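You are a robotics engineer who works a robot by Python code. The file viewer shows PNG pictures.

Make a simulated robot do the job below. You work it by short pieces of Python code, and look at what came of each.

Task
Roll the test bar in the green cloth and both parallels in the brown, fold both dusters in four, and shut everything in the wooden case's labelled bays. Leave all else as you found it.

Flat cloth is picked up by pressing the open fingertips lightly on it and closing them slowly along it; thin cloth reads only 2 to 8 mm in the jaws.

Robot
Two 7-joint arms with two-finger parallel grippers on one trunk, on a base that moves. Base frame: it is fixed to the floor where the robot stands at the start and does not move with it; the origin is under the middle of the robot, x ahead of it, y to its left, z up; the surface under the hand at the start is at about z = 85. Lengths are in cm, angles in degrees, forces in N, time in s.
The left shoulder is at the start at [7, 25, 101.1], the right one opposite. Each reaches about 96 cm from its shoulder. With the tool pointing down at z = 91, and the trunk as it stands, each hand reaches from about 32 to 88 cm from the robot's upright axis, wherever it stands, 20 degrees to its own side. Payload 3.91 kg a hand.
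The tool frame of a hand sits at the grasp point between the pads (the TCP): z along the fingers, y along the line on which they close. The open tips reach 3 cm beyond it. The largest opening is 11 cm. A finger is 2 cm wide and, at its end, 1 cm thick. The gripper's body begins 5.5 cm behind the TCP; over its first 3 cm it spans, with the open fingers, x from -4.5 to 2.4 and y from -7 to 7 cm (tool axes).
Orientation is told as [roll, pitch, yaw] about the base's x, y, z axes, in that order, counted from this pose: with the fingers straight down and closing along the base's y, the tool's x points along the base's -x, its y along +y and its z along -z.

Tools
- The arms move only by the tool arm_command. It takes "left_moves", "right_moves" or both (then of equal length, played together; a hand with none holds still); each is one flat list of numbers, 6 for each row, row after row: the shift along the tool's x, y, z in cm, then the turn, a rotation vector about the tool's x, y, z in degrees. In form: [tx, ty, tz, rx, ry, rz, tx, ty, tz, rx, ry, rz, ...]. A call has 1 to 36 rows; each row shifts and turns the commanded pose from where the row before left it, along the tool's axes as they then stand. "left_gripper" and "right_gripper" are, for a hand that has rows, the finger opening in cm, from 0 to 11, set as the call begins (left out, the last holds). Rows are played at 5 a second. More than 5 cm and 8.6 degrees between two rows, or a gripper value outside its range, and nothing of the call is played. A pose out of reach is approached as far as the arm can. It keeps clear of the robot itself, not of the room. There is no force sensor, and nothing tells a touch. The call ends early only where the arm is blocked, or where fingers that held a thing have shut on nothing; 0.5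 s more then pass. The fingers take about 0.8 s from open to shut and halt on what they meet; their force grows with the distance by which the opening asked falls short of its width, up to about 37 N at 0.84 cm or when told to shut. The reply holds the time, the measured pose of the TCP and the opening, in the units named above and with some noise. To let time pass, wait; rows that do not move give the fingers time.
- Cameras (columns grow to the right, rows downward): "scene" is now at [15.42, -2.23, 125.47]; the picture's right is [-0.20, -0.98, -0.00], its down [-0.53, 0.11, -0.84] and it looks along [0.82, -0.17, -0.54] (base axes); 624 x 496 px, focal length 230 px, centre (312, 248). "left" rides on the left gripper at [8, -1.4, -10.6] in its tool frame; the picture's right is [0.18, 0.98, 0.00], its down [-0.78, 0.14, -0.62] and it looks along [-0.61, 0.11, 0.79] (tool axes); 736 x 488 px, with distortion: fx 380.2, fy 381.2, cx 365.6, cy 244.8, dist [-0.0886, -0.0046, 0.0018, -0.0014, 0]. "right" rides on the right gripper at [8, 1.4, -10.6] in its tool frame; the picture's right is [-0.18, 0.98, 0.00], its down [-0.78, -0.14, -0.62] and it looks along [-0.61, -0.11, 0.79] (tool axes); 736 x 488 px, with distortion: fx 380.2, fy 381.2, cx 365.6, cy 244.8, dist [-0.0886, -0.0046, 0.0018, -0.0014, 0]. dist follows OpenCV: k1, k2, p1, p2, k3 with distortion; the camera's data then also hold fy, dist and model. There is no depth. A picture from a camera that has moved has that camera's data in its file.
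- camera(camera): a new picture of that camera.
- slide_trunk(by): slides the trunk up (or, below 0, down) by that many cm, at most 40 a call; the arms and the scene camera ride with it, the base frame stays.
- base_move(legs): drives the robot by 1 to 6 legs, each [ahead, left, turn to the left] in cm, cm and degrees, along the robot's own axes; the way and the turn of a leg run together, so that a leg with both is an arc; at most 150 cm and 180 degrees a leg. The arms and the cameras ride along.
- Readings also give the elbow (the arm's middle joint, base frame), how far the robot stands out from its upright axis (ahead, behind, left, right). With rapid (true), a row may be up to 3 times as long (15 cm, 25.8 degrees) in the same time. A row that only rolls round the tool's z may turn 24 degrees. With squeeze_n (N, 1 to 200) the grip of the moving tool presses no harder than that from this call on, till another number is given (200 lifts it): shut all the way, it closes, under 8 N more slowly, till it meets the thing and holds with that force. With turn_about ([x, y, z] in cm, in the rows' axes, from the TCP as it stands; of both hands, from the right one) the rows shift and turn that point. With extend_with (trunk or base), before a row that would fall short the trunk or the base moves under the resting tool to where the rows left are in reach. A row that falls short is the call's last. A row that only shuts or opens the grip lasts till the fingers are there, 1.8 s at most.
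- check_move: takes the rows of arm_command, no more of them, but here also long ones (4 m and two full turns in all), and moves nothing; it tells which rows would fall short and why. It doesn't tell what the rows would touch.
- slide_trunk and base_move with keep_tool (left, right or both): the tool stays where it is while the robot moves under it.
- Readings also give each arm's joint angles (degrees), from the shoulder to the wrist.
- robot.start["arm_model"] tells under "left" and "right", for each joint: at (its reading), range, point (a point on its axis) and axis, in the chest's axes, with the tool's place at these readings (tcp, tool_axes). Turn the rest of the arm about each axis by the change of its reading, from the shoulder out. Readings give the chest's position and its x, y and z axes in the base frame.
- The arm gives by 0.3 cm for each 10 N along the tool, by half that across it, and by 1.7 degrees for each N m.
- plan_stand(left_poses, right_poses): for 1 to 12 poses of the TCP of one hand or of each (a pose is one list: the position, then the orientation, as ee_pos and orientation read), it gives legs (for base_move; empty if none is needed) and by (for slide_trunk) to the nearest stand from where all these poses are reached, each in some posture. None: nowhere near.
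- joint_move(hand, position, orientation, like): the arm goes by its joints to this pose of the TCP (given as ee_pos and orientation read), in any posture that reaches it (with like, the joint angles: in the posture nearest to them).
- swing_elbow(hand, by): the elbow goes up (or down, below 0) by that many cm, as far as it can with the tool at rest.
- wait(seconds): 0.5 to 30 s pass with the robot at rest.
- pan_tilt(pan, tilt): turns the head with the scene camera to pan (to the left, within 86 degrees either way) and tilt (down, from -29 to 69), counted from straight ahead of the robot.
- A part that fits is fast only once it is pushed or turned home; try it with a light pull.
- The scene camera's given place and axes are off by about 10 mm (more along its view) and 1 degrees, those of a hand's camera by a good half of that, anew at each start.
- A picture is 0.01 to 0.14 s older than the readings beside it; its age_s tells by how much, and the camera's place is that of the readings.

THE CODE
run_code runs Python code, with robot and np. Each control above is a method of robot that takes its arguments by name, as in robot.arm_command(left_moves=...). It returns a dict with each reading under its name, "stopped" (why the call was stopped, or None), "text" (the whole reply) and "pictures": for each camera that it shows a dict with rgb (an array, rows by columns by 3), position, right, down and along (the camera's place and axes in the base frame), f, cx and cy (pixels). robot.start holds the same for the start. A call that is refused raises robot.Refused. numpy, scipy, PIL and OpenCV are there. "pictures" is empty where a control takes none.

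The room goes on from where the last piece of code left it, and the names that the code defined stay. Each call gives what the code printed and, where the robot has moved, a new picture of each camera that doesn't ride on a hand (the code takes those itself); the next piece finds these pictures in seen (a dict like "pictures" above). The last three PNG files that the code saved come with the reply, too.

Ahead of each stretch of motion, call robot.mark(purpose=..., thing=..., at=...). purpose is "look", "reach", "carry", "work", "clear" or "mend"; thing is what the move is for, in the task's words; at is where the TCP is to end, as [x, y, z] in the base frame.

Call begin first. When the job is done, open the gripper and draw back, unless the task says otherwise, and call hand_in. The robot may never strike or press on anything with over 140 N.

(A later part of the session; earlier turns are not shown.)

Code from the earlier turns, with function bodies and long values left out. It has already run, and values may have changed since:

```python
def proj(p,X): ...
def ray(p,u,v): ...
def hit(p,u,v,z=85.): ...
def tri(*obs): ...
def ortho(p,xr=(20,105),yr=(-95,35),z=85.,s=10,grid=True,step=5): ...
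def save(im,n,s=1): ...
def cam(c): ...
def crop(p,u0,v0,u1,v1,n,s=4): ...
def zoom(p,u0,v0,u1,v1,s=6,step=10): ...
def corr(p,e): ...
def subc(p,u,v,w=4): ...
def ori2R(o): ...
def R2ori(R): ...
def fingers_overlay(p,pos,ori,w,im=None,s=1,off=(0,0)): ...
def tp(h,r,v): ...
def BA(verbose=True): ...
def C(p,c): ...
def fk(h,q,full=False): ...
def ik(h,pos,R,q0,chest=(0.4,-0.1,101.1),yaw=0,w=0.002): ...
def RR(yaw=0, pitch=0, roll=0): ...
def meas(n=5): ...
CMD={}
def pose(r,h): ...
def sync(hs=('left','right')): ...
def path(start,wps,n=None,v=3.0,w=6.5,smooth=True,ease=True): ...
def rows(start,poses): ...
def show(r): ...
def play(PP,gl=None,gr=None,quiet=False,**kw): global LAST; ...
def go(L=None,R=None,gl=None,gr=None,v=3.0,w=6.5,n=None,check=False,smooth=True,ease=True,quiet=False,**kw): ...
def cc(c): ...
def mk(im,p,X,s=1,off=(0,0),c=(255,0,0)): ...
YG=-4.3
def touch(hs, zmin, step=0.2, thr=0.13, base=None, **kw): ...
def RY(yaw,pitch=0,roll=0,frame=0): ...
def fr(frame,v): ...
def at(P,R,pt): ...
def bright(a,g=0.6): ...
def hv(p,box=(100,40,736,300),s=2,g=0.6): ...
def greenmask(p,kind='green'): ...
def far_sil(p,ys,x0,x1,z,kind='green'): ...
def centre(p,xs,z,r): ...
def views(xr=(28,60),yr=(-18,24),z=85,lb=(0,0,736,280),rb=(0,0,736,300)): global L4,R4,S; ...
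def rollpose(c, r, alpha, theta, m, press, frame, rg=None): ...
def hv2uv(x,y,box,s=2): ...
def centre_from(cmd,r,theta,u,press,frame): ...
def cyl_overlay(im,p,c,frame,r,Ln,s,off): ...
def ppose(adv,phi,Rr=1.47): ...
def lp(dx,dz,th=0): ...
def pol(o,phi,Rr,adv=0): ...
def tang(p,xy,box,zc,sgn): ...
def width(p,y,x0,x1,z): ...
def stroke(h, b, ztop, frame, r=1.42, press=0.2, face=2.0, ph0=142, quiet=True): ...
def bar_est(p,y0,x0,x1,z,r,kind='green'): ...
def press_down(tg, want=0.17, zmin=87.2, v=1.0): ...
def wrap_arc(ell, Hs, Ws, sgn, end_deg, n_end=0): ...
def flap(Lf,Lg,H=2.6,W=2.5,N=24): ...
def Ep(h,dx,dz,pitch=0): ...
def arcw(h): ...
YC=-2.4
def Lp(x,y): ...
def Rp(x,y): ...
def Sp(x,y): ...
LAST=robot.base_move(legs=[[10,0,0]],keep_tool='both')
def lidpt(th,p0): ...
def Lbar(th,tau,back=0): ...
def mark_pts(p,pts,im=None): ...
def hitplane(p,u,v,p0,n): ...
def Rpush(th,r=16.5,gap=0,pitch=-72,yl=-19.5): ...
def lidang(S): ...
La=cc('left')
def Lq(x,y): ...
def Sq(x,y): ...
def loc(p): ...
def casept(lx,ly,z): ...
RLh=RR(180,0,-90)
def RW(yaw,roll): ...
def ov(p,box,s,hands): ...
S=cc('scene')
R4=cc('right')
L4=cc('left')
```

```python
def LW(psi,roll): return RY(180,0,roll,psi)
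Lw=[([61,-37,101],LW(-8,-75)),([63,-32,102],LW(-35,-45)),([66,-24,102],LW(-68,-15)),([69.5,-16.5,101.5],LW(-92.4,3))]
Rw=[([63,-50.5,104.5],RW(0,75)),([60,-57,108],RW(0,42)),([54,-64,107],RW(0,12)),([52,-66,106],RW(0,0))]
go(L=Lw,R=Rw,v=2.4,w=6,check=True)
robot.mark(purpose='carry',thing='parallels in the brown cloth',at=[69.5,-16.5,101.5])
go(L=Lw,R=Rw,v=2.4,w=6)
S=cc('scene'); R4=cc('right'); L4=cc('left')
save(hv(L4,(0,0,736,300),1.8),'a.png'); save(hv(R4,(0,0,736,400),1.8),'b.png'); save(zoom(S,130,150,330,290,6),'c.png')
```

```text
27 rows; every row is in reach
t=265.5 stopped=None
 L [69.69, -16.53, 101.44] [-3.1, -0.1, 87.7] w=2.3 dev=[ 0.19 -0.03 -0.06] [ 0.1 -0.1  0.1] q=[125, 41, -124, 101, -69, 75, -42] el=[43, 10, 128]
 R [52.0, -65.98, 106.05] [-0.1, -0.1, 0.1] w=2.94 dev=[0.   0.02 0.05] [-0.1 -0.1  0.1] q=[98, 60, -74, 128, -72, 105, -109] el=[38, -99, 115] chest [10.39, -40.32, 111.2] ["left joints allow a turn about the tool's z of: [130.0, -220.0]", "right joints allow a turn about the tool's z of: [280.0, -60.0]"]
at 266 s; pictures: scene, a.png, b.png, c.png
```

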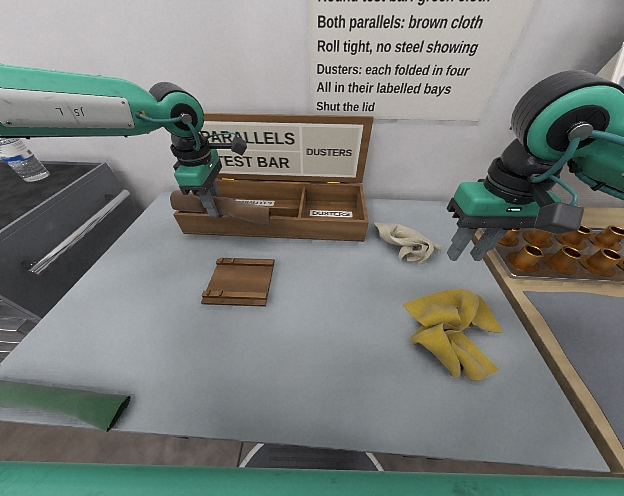

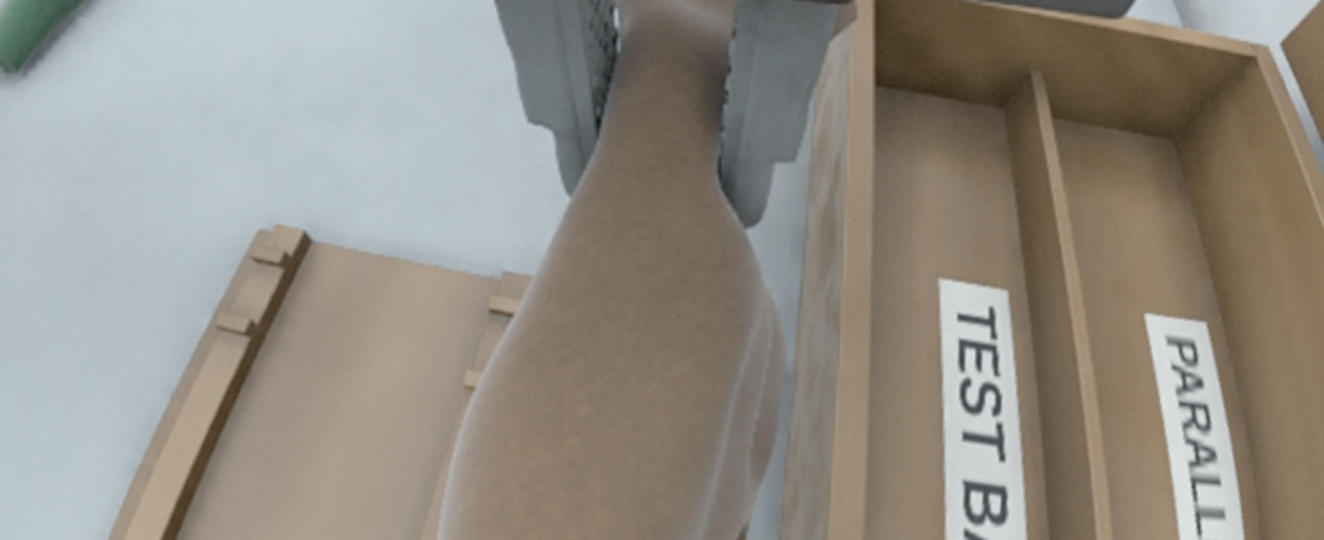

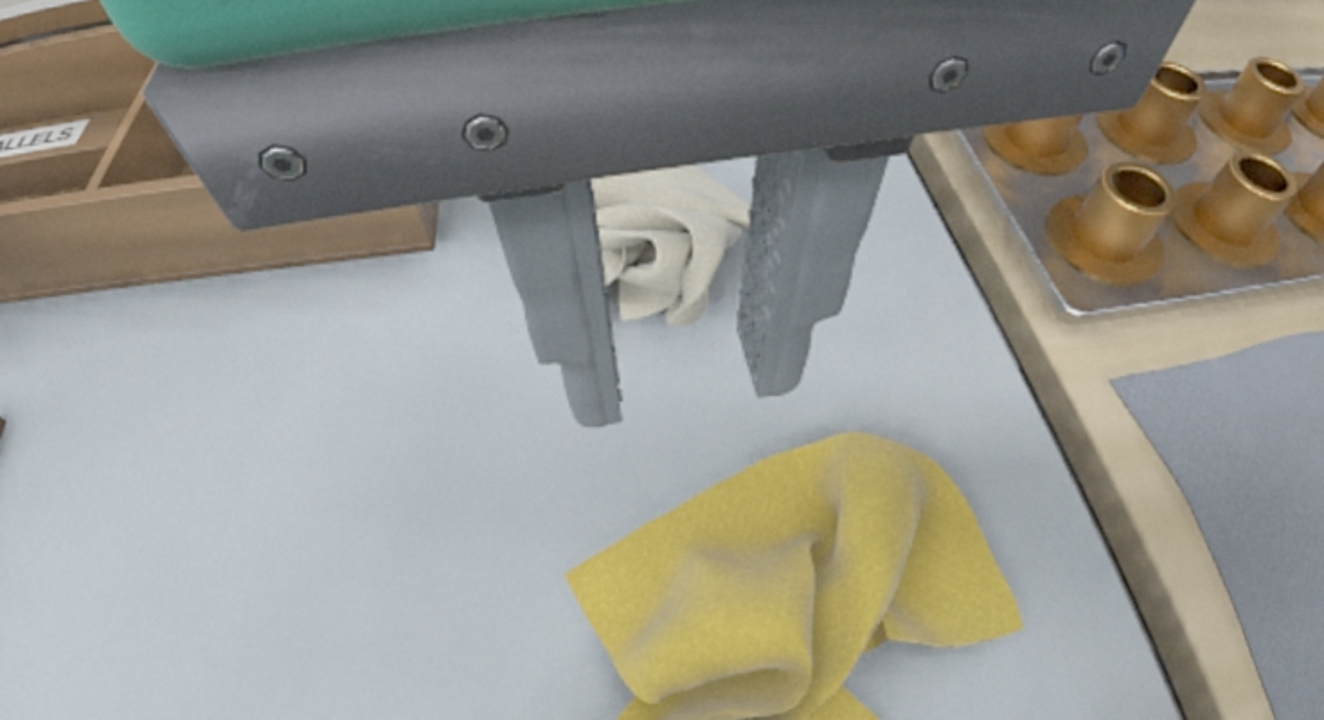

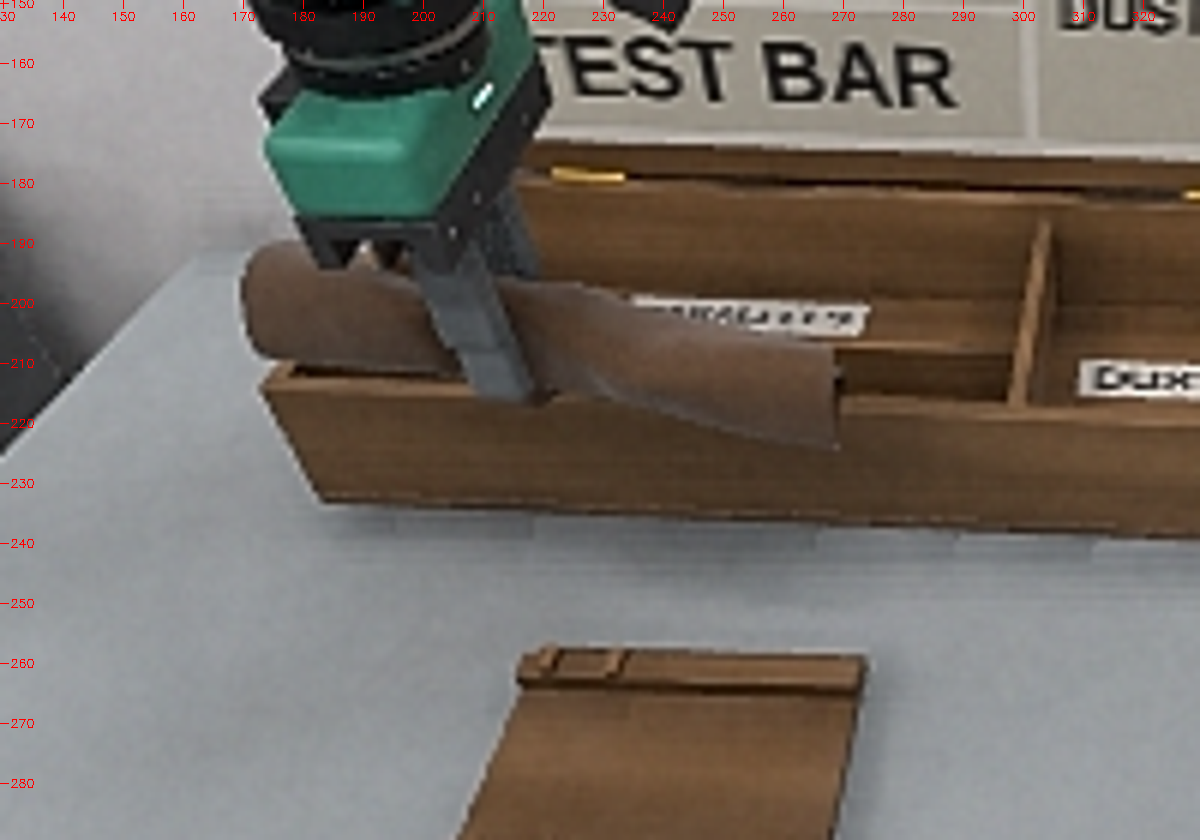

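```python
def A(x,y): return (La,)+hv2uv(x,y,(0,0,736,400),1.6)
def Bq(x,y): return (L4,)+hv2uv(x,y,(0,0,736,300),1.8)
for nm,a,b in(('TB near-left',(437,288),(938,279)),('TB far-left',(472,299),(1007,289)),('PAR far-left',(577,337),(1207,322)),('back-left floor',(609,245),(1174,140)),('front-left floor',(431,179),(876,87))):
    X,e=tri(A(*a),Bq(*b)); print(nm,X,loc(X),e)
for z in(88,88.5,89,89.5,90): print(z,'long divider A',loc(hit(*A(440,455),z)),'B',loc(hit(*Bq(1036,75),z)),loc(hit(*Bq(1102,530),z)))
for z in(91.6,92,92.4): print(z,'front outer A',loc(hit(*A(300,330),z)),'B',loc(hit(*Bq(841,300),z)),'inner',loc(hit(*Bq(870,300),z)),'back-left rim inner',loc(hit(*Bq(1254,55),z)),'outer',loc(hit(*Bq(1267,46),z)))
print('divider foot',loc(hit(*Bq(1006,104),85.6)),'cross divider',loc(hit(*A(300,607),91.7)),loc(hit(*A(300,625),91.7)))
save(hv(La,(0,0,736,400),1.6),'a.png')
```

```text
TB near-left [ 81.97 -11.12  84.37] [ 6.21 17.15 84.37] [0.09 0.09]
TB far-left [ 84.92 -11.37  84.79] [ 9.16 17.03 84.79] [0.09 0.09]
PAR far-left [ 93.98 -12.13  85.32] [18.25 16.65 85.32] [0.05 0.05]
back-left floor [95.51 -1.86 85.15] [19.35 26.97 85.15] [0.09 0.09]
front-left floor [78.61 -3.01 87.27] [ 2.51 25.12 87.27] [0.13 0.13]
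88 long divider A [10.52  3.61 88.  ] B [10.25 26.89 88.  ] [10.16  7.08 88.  ]
88.5 long divider A [10.49  3.47 88.5 ] B [ 9.94 26.39 88.5 ] [ 9.84  7.   88.5 ]
89 long divider A [10.47  3.33 89.  ] B [ 9.62 25.9  89.  ] [ 9.53  6.92 89.  ]
89.5 long divider A [10.45  3.19 89.5 ] B [ 9.3  25.41 89.5 ] [ 9.21  6.84 89.5 ]
90 long divider A [10.42  3.05 90.  ] B [ 8.98 24.91 90.  ] [ 8.9   6.75 90.  ]
91.6 front outer A [-0.17  7.19 91.6 ] B [8.00e-02 1.21e+01 9.16e+01] inner [ 1.01 12.27 91.6 ] back-left rim inner [19.3 27.2 91.6] outer [20.33 28.03 91.6 ]
92 front outer A [-7.00e-02  7.03e+00  9.20e+01] B [-2.000e-02  1.192e+01  9.200e+01] inner [ 0.89 12.1  92.  ] back-left rim inner [18.83 26.73 92.  ] outer [19.83 27.54 92.  ]
92.4 front outer A [2.00e-02 6.86e+00 9.24e+01] B [-0.12 11.75 92.4 ] inner [ 0.77 11.92 92.4 ] back-left rim inner [18.36 26.26 92.4 ] outer [19.34 27.05 92.4 ]
divider foot [ 9.81 26.83 85.6 ] cross divider [ 5.97 -6.95 91.7 ] [ 6.28 -7.74 91.7 ]
at 266 s; pictures: a.png
```

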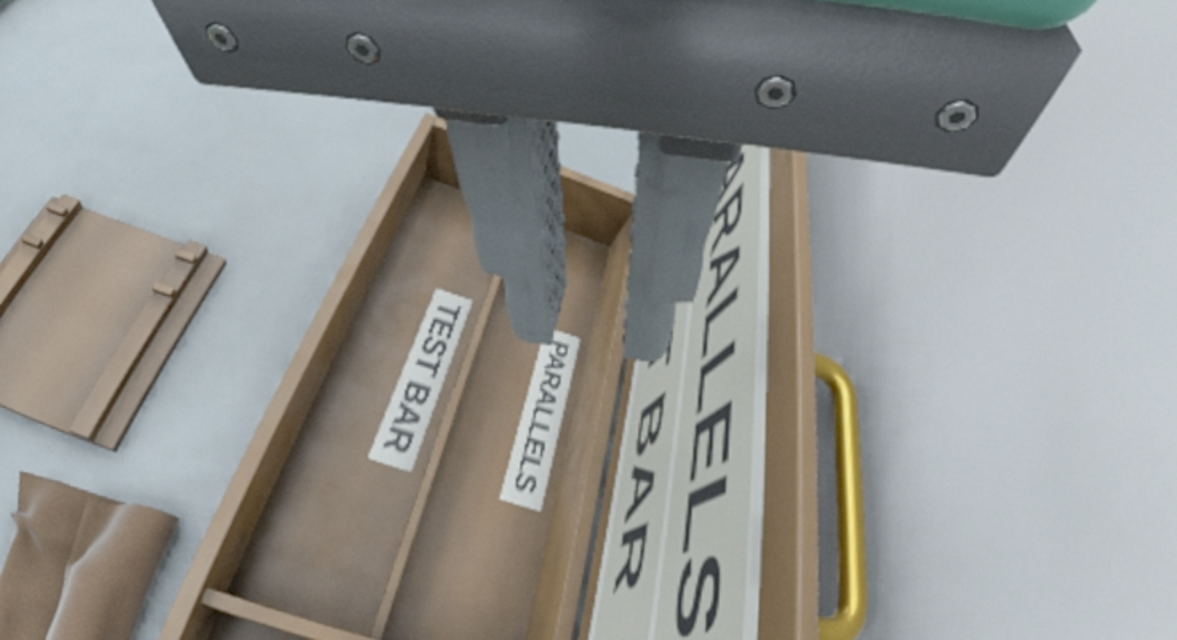

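```python
def Lb(lx,z,tilt,ly=11.5,d=3.3): return at(casept(lx,ly,z),LW(-92.4,tilt),[0,0,d])
Lw=[Lb(-2.0,95.8,6),Lb(2.6,94.3,9),Lb(6.2,91.3,11),Lb(10,89.9,12),Lb(13.0,89.1,12),Lb(13.6,87.6,12),Lb(14.3,86.7,12)]
go(L=Lw,v=1.7,check=True)
robot.mark(purpose='carry',thing='parallels in the brown cloth',at=list(Lb(14.4,86.1,12)[0]))
go(L=Lw,v=1.7)
S=cc('scene'); L4=cc('left')
save(hv(L4,(0,0,736,330),1.8),'a.png'); save(zoom(S,160,140,330,250,7),'c.png')
```

```text
17 rows; every row is in reach
t=270.1 stopped=None
 L [89.33, -17.09, 89.96] [-11.8, -0.2, 87.6] w=2.3 dev=[ 0.2  -0.01  0.03] [0.2 0.2 0. ] q=[104, 24, -122, 62, -72, 63, -59] el=[53, 0, 119]
 R [52.02, -66.01, 106.04] [-0.1, -0.1, 0.1] w=2.94 dev=[ 0.02 -0.01  0.04] [-0.1 -0.1  0.1] q=[98, 60, -74, 128, -72, 105, -109] el=[38, -99, 115] chest [10.47, -40.34, 111.16] ["left joints allow a turn about the tool's z of: [110.0, -240.0]"]
at 270 s; pictures: scene, a.png, c.png
```

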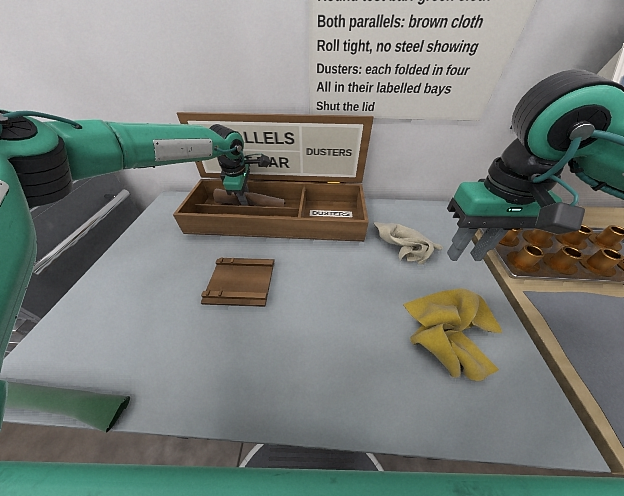

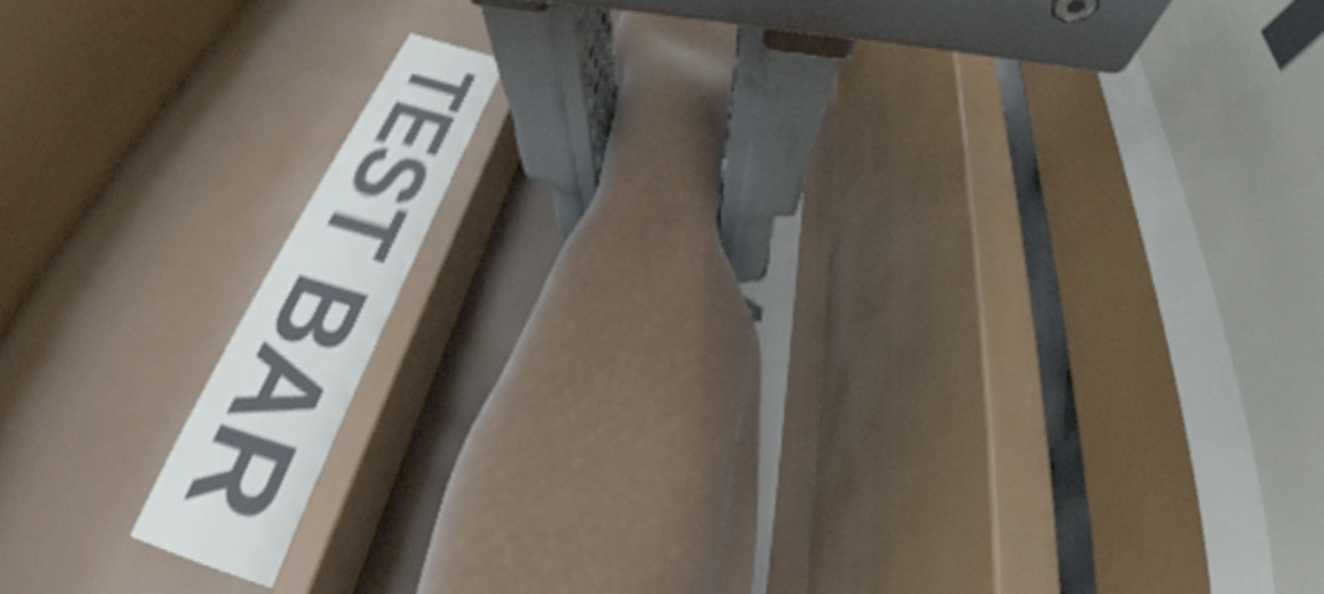

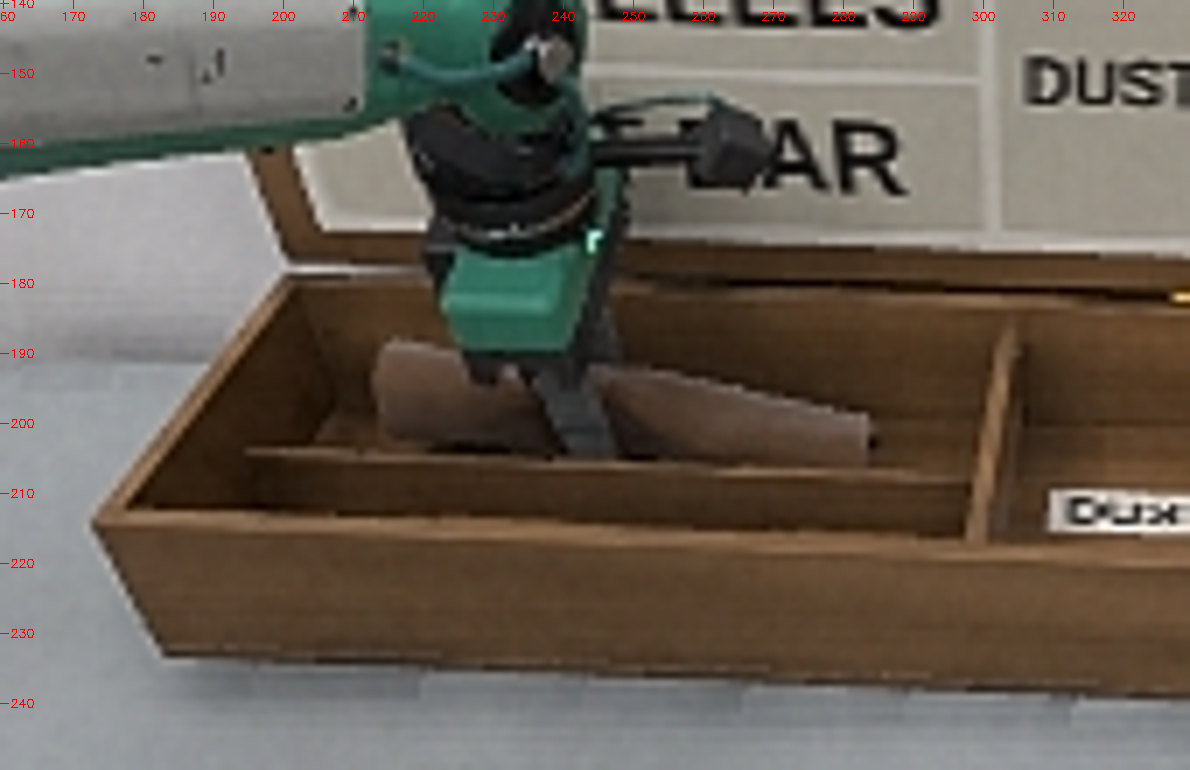

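```python
go(L=[Lb(14.3,86.05,11)],n=2)
r=LAST; dz=r['left_ee_pos'][2]-CMD['left'][0][2]
if dz<0.08: go(L=[Lb(14.3,85.8,11)],n=1)
robot.mark(purpose='clear',thing='parallels in the brown cloth',at=list(Lb(11.5,95,11)[0]))
go(L=[],gl=3.4,n=2,quiet=True)
go(L=[Lb(13.8,88.6,11),Lb(12.6,93,9),Lb(11,96,6)],v=1.8)
S=cc('scene'); L4=cc('left')
save(hv(L4,(0,0,736,330),1.8),'a.png'); save(zoom(S,160,140,330,250,7),'c.png')
```

```text
t=271.0 stopped=None
 L [89.33, -17.07, 89.43] [-10.8, 0.1, 87.7] w=2.3 dev=[0.14 0.01 0.14] [-0.1  0.2  0.1] q=[103, 24, -122, 61, -72, 63, -60] el=[54, -1, 118]
 R [52.01, -66.02, 106.04] [-0.1, -0.1, 0.1] w=2.94 dev=[ 0.01 -0.02  0.04] [-0.1 -0.1  0.1] q=[98, 60, -74, 128, -72, 105, -109] el=[38, -99, 115] chest [10.45, -40.36, 111.17] ["left joints allow a turn about the tool's z of: [110.0, -240.0]"]
t=273.9 stopped=None
 L [86.32, -16.95, 99.36] [-6.1, 0.2, 87.7] w=3.39 dev=[0.14 0.01 0.08] [-0.2 -0.1  0.1] q=[112, 26, -120, 64, -66, 75, -61] el=[52, 1, 124]
 R [52.01, -66.02, 106.04] [-0.1, -0.1, 0.1] w=2.94 dev=[ 0.01 -0.02  0.04] [-0.1 -0.1  0.1] q=[98, 60, -74, 128, -72, 105, -109] el=[38, -99, 115] chest [10.41, -40.36, 111.13] ["left joints allow a turn about the tool's z of: [110.0, -240.0]"]
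at 274 s; pictures: scene, a.png, c.png
```

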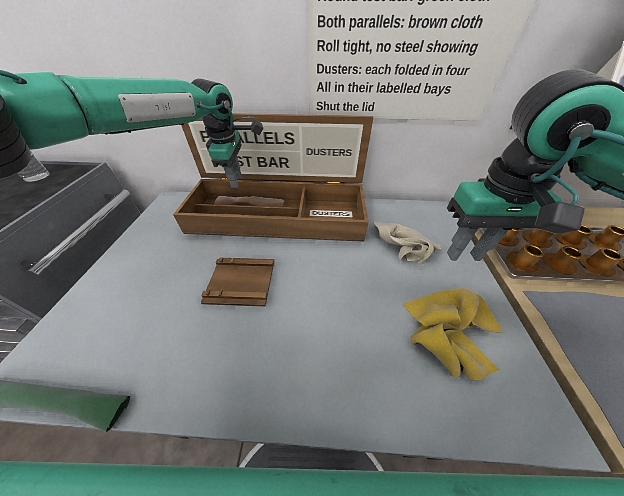

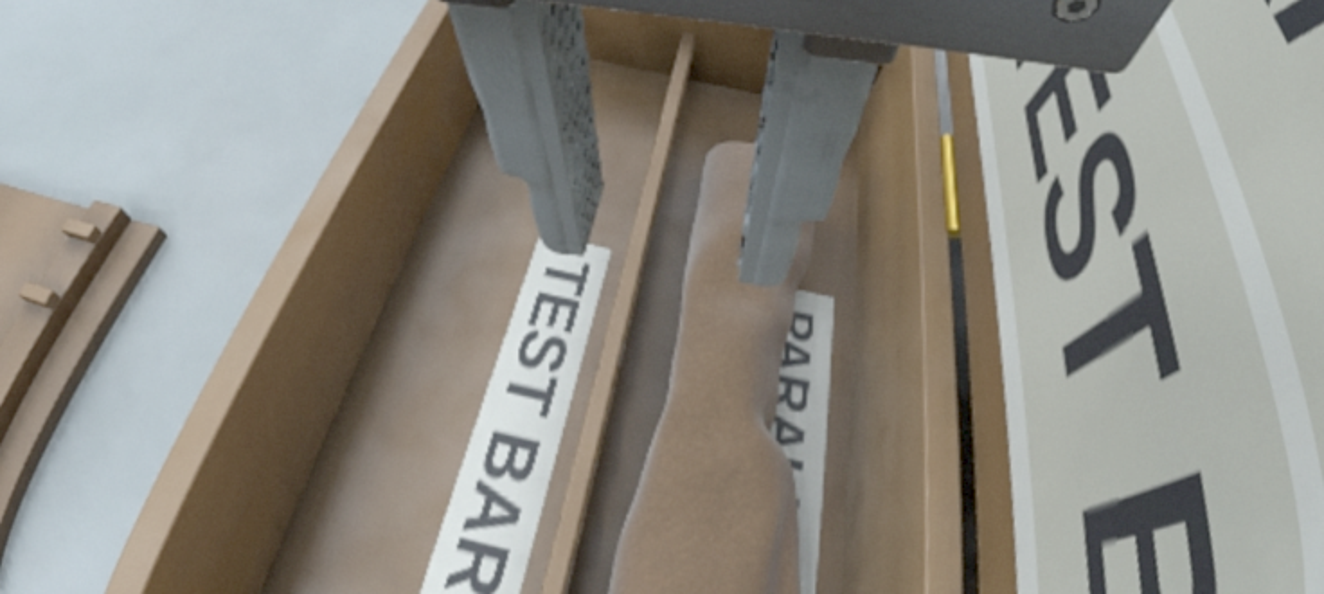

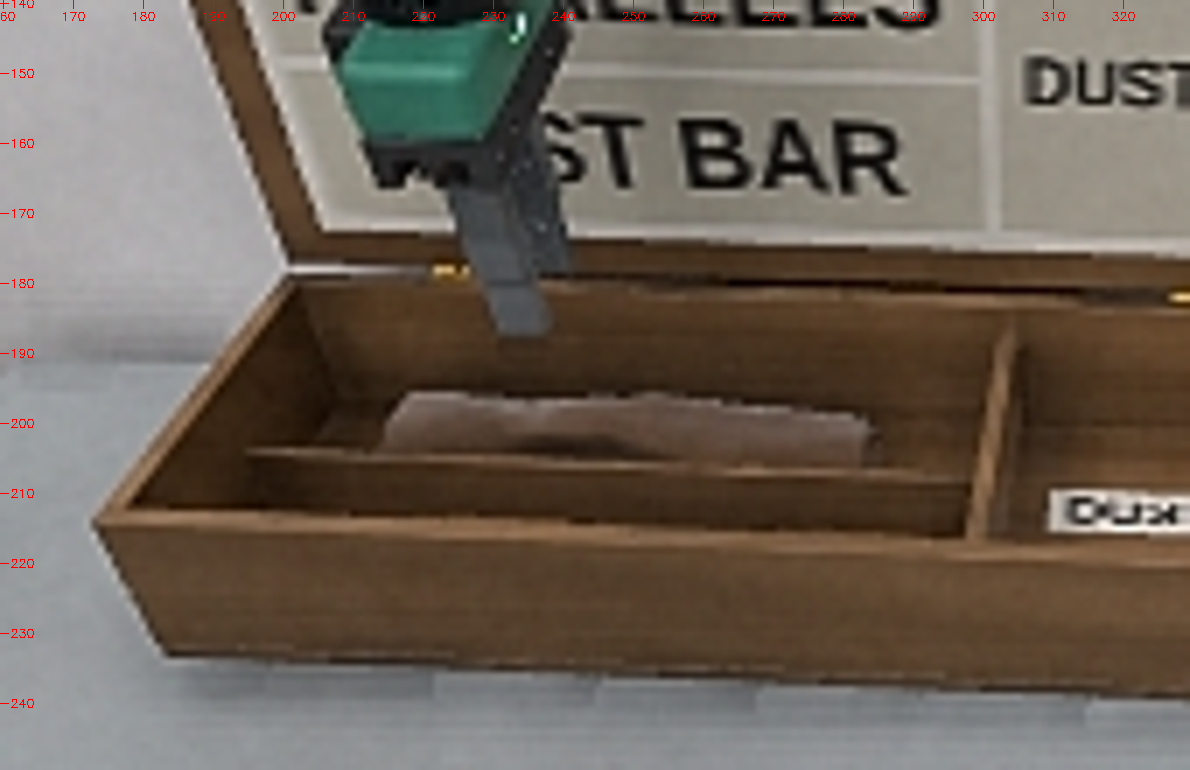

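```python
save(ortho(L4,(82,98),(-30,0),z=87.5,s=35,step=2),'b.png')
print([hit(S,u,v,86.3).round(1) for u,v in((129,397),(108,430),(60,388),(60,418),(5,380),(5,406))])
RGp=RY(90,16,0,YG)
Lw=[([76,-14,101],RY(90,-2,0,YC)),([52,-2,100],RY(90,10,0,YG)),at([32.6,5.3,86.3],RGp,[0,0,10.5])]
go(L=Lw,v=4,check=True)
print(ik('left',*at([32.6,5.3,86.3],RGp,[0,0,1.8]),LAST['left_joint angles'],LAST['chest position'])[:2])
```

```text
[array([33.4, -9.2, 86.3]), array([28.9, -8.4, 86.3]), array([34.5,  3.6, 86.3]), array([30.3,  0.3, 86.3]), array([35.6, 14.4, 86.3]), array([31.8, 10.8, 86.3])]
17 rows; every row is in reach
(array([ 100.09719035,  108.85339826, -108.56953094,  140.92192402,
        -91.28586995,  101.13375654,  -60.90495721]), np.float64(0.0012682388035890181))
at 274 s; pictures: scene, b.png
```

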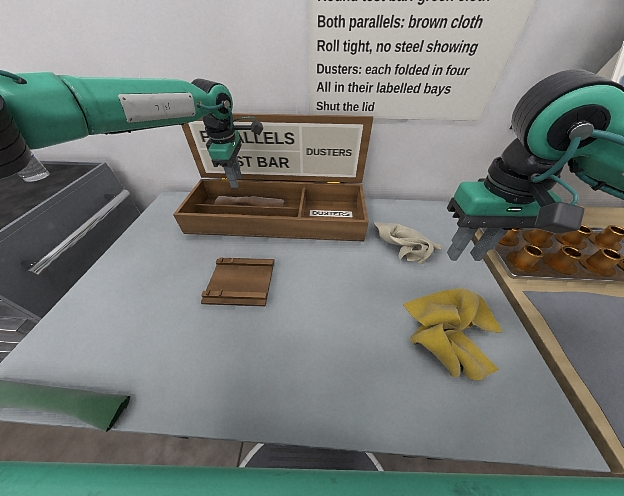

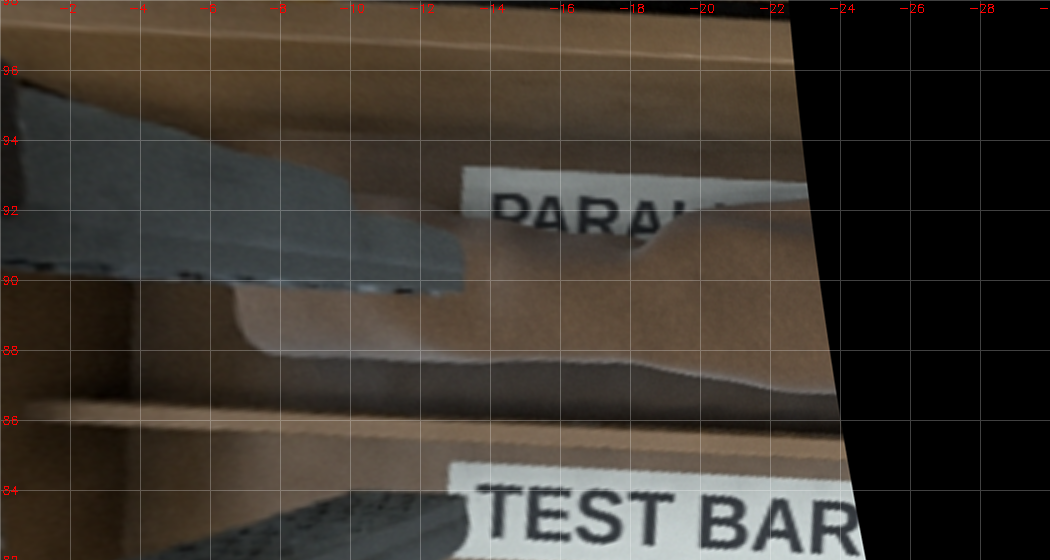

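```python
RGp=RY(90,20,0,YG)
Lw=[([76,-14,101],RY(90,-2,0,YC)),([54,-2,100],RY(90,10,0,YG)),at([32.7,5.0,86.3],RGp,[0,0,10.5])]
go(L=Lw+[at([32.7,5.0,86.3],RGp,[0,0,1.8])],v=4,check=True)
robot.mark(purpose='reach',thing='test bar in the green cloth',at=list(Lw[-1][0]))
go(L=Lw,gl=6.0,v=3.8)
S=cc('scene'); L4=cc('left')
save(hv(L4,(0,0,736,330),1.8),'a.png'); save(np.hstack([ortho(L4,(24,42),(-6,24),z=86.3,s=25,step=2),ortho(S,(24,42),(-12,18),z=86.3,s=25,step=2)]),'b.png')
```

```text
20 rows; every row is in reach
t=278.7 stopped=None
 L [36.44, 4.6, 96.24] [20.2, 0.1, 85.9] w=5.99 dev=[ 0.16 -0.13  0.07] [-0.1  0.2  0.2] q=[112, 100, -103, 136, -75, 115, -54] el=[12, 24, 109]
 R [51.98, -65.88, 106.06] [-0.2, -0.1, 0.1] w=2.94 dev=[-0.02  0.12  0.06] [-0.2 -0.1  0.1] q=[98, 60, -74, 128, -72, 105, -109] el=[38, -99, 115] chest [10.18, -40.25, 111.11] ["left joints allow a turn about the tool's z of: [110.0, -220.0]"]
at 279 s; pictures: scene, a.png, b.png
```

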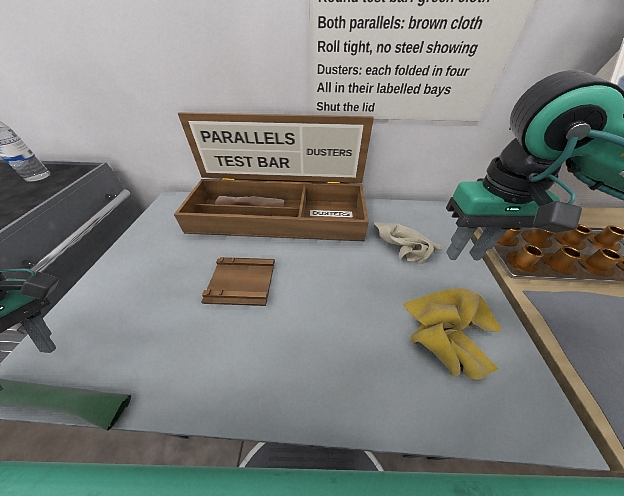

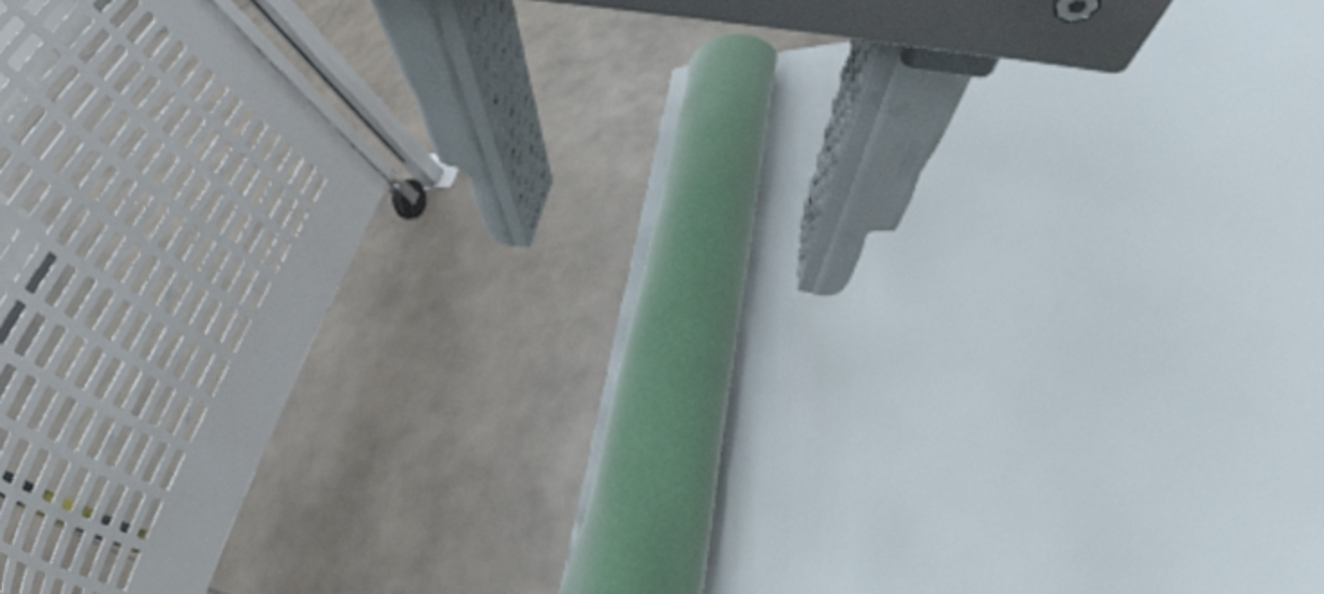

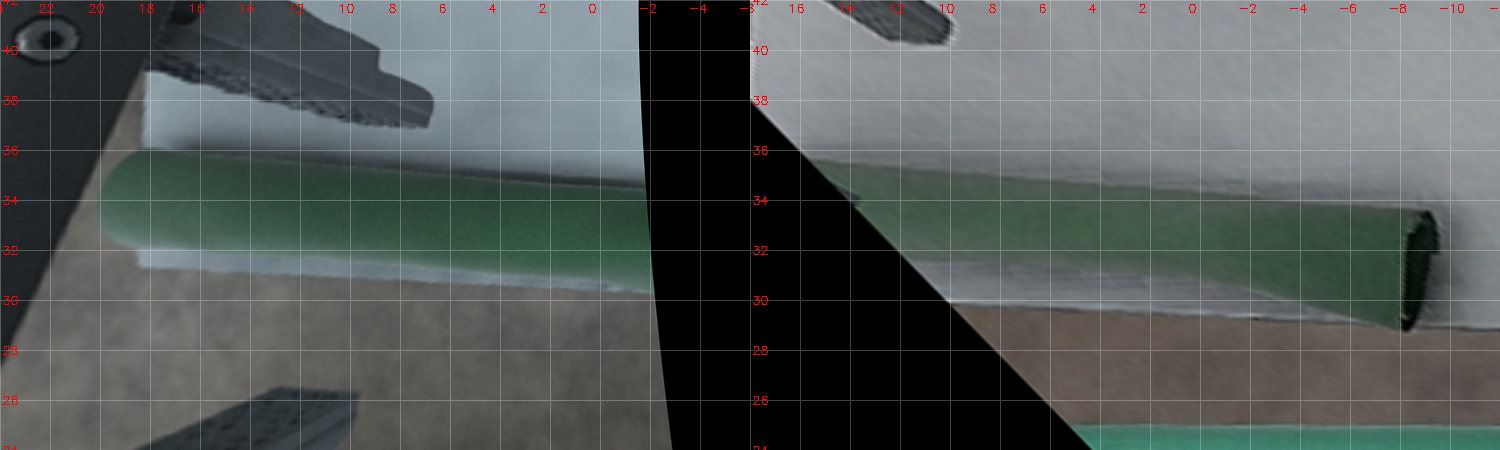

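```python
GC=np.array([33.15,5.1,86.4])
for pi_,ro in((10,0),(5,-10),(5,-14),(8,-10)):
    q,e,_=ik('left',*at(GC,RY(90,pi_,ro,YG),[0,0,2.0]),LAST['left_joint angles'],LAST['chest position']); print(pi_,ro,q.round(),round(e,2))
RGp=RY(90,6,-12,YG)
Lw=[at(GC,RY(90,12,-7,YG),[0,0,6.5]),at(GC,RGp,[0,0,4]),at(GC,RGp,[0,0,2.05])]
go(L=Lw,v=1.6,check=True)
```

```text
10 0 [ 107.  112. -112.  143.  -94.  100.  -62.] 0.0
5 -10 [ 110.  119. -112.  140.  -88.   97.  -71.] 0.0
5 -14 [ 111.  120. -113.  138.  -85.   96.  -74.] 0.0
8 -10 [ 110.  117. -112.  139.  -87.   98.  -70.] 0.0
7 rows; every row is in reach
at 279 s; pictures: scene
```

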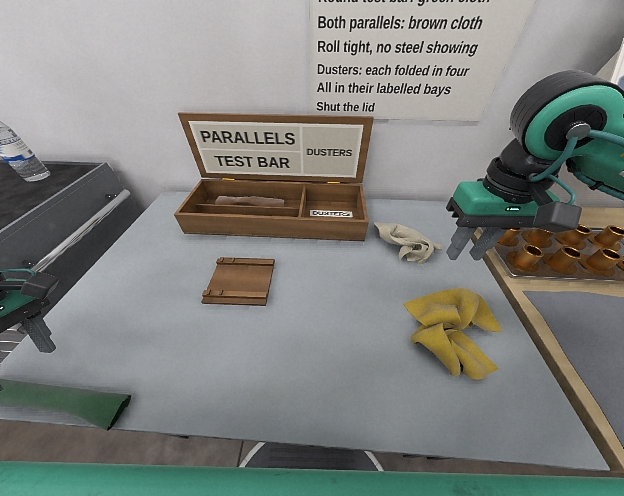

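```python
robot.mark(purpose='reach',thing='test bar in the green cloth',at=list(Lw[-1][0]))
go(L=Lw,gl=5.2,v=1.6)
L4=cc('left'); im0=hv(L4,(100,0,636,260),2)
go(L=[],gl=0,n=1,squeeze_n=200)
L4=cc('left'); save(np.vstack([im0,hv(L4,(100,0,636,260),2)]),'a.png')
```

```text
t=280.4 stopped=None
 L [33.49, 5.35, 88.47] [6.3, 12.0, 85.9] w=5.18 dev=[ 0.09 -0.16  0.08] [0.  0.3 0.1] q=[102, 118, -107, 139, -85, 92, -73] el=[1, 21, 107]
 R [51.99, -65.88, 106.05] [-0.1, -0.1, 0.1] w=2.94 dev=[-0.01  0.12  0.05] [-0.1 -0.1  0.1] q=[98, 60, -74, 128, -73, 105, -109] el=[38, -99, 115] chest [10.13, -40.25, 111.31] ["left joints allow a turn about the tool's z of: [100.0, -240.0]"]
t=281.2 stopped=None
 L [33.44, 5.37, 88.52] [6.0, 12.1, 85.8] w=2.72 dev=[ 0.04 -0.14  0.13] [-0.1  0.   0.1] q=[102, 118, -107, 139, -85, 93, -73] el=[0, 21, 107]
 R [51.99, -65.86, 106.06] [-0.2, -0.1, 0.1] w=2.94 dev=[-0.01  0.14  0.06] [-0.2 -0.1  0.1] q=[98, 60, -74, 128, -72, 105, -109] el=[38, -99, 115] chest [10.15, -40.2, 111.22] ["left joints allow a turn about the tool's z of: [100.0, -240.0]"]
at 281 s; pictures: scene, a.png
```

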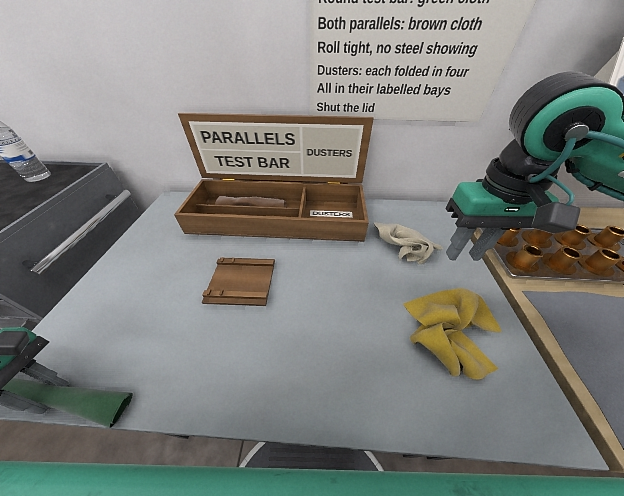

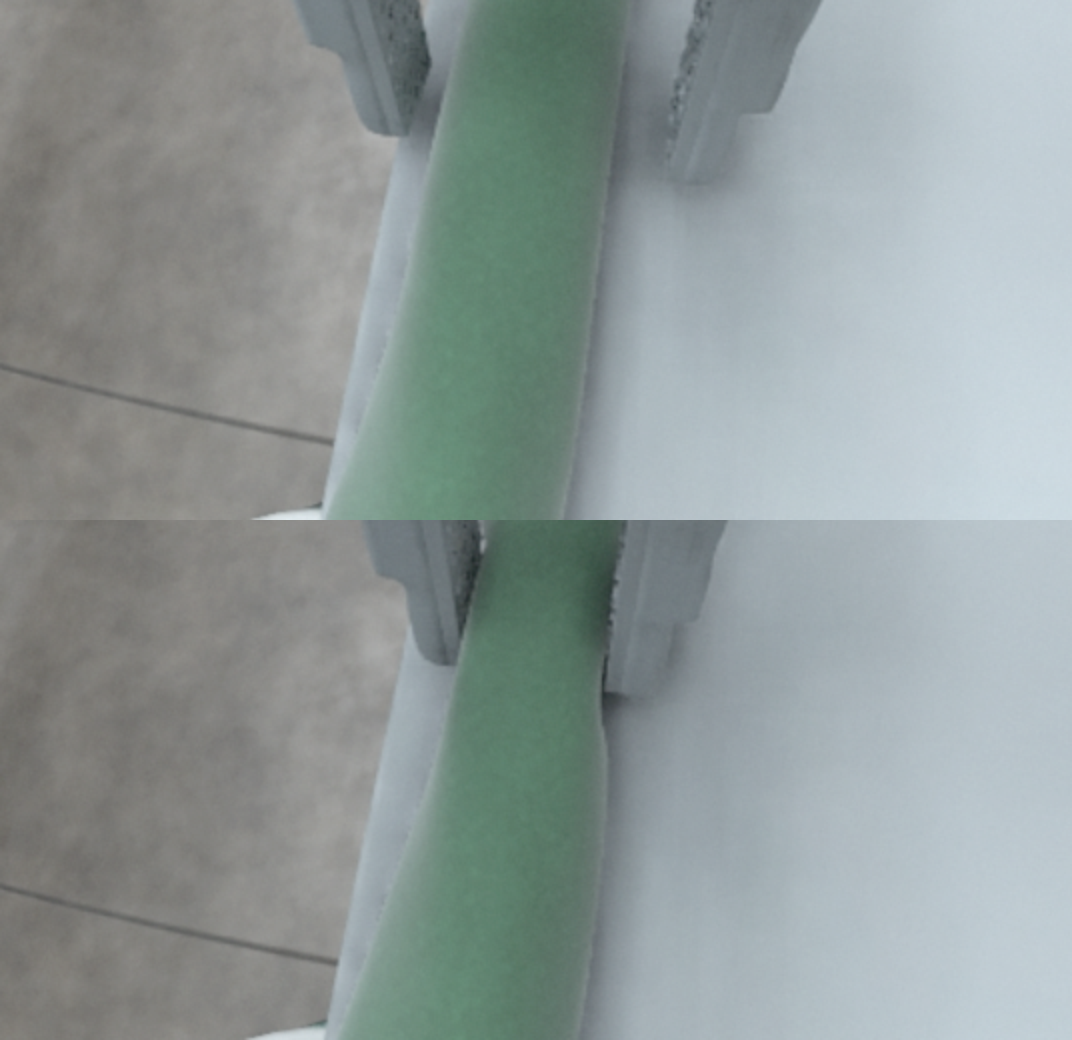

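```python
def Gp(P,pitch=6,frame=YG): return at(P,RY(90,pitch,-12,frame),[0,0,2.05])
robot.mark(purpose='carry',thing='test bar in the green cloth',at=list(Gp([44,-3,92.5],2)[0]))
go(L=[Gp(GC+[0.8,0,1.6]),Gp([37.5,2.5,90.5],5),Gp([44,-3,92.8],2)],v=2.0)
S=cc('scene'); L4=cc('left')
save(hv(L4,(0,0,736,330),1.8),'a.png'); save(zoom(S,0,230,240,400,5),'c.png')
```

```text
t=283.8 stopped=None
 L [44.25, -2.68, 94.91] [2.0, 11.9, 85.8] w=2.69 dev=[ 0.15 -0.1   0.11] [ 0.1 -0.   0.1] q=[106, 94, -100, 136, -76, 88, -51] el=[16, 25, 111]
 R [51.97, -65.85, 106.07] [-0.2, -0.1, 0.1] w=2.94 dev=[-0.03  0.15  0.07] [-0.2 -0.1  0.1] q=[98, 60, -74, 128, -72, 105, -109] el=[38, -99, 115] chest [10.24, -40.2, 111.17] ["left joints allow a turn about the tool's z of: [120.0, -220.0]"]
at 284 s; pictures: scene, a.png, c.png
```

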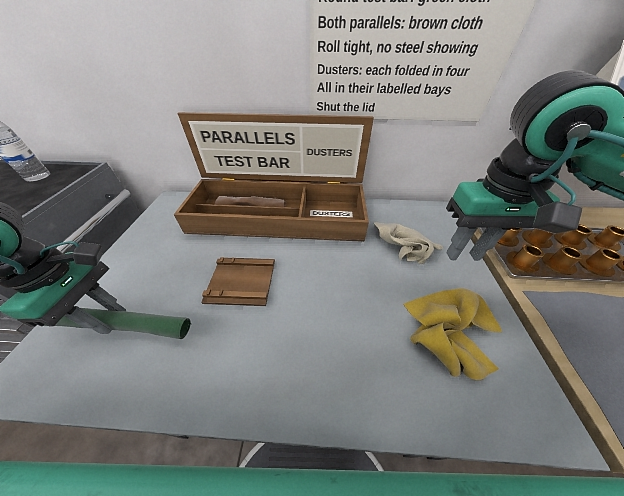

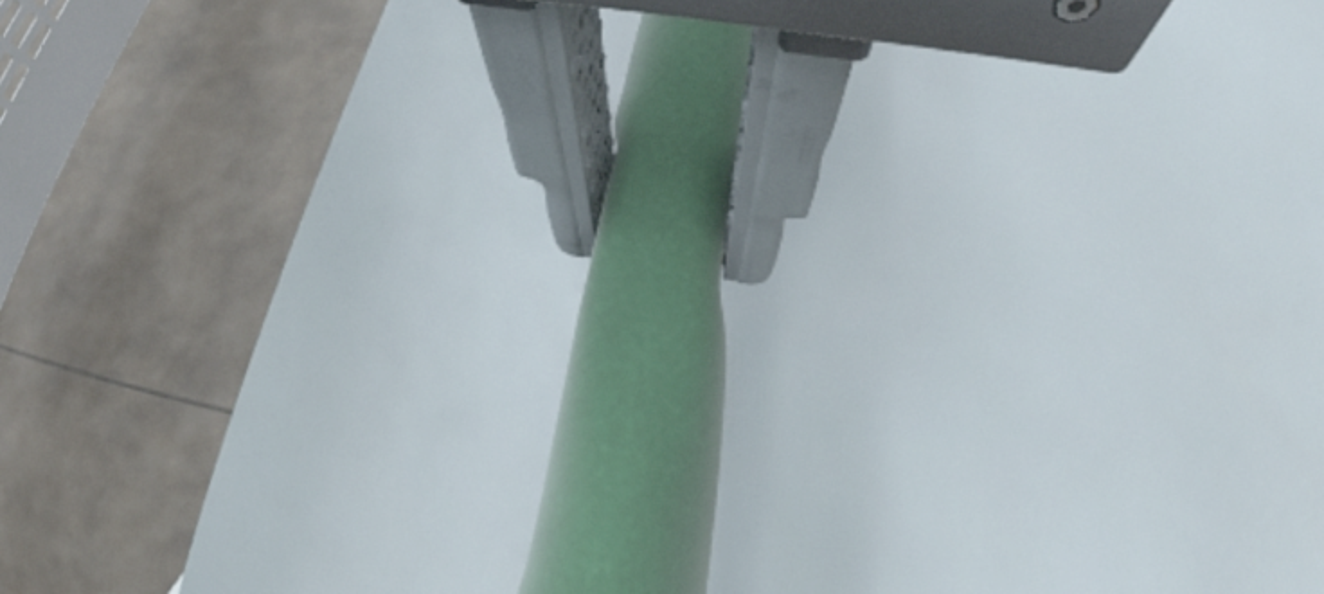

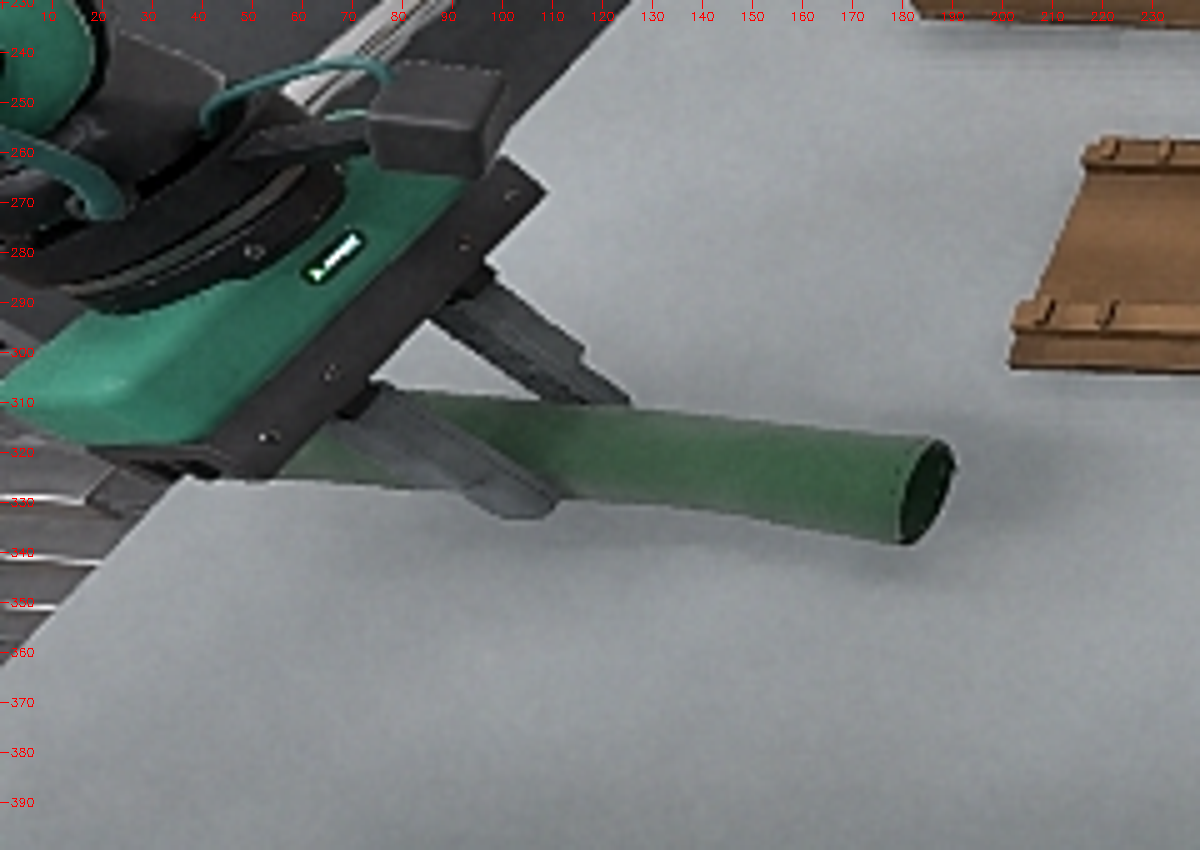

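```python
def Gc(lx,z,pitch): return Gp(casept(lx,9.9,z),pitch,YC)
Lw=[Gp([56,-11,94.5],0,-3.4),Gc(-5,95.3,0),Gc(1.5,95.2,0),Gc(4.4,93.2,0),Gc(4.6,89.6,-1),Gc(5.4,88.0,-4),Gc(6.0,87.45,-6)]
go(L=Lw,v=2.4,check=True)
robot.mark(purpose='carry',thing='test bar in the green cloth',at=list(Gc(6.0,87.15,-6)[0]))
go(L=Lw[:4],v=2.8,quiet=True)
go(L=Lw[4:],v=1.4)
S=cc('scene'); L4=cc('left')
save(hv(L4,(0,0,736,330),1.8),'a.png'); save(zoom(S,160,140,330,250,7),'c.png')
```

```text
24 rows; every row is in reach
t=293.9 stopped=None
 L [81.41, -17.97, 89.49] [-5.7, 12.0, 87.7] w=2.69 dev=[ 0.15 -0.04  0.05] [0.  0.3 0. ] q=[94, 38, -102, 78, -79, 70, -54] el=[50, 8, 113]
 R [52.05, -65.95, 106.0] [-0.1, -0.1, 0.1] w=2.94 dev=[0.05 0.05 0.  ] [-0.1 -0.1  0.1] q=[98, 60, -74, 128, -72, 105, -109] el=[38, -99, 115] chest [10.45, -40.32, 111.17] ["left joints allow a turn about the tool's z of: [110.0, -230.0]"]
at 294 s; pictures: scene, a.png, c.png
```

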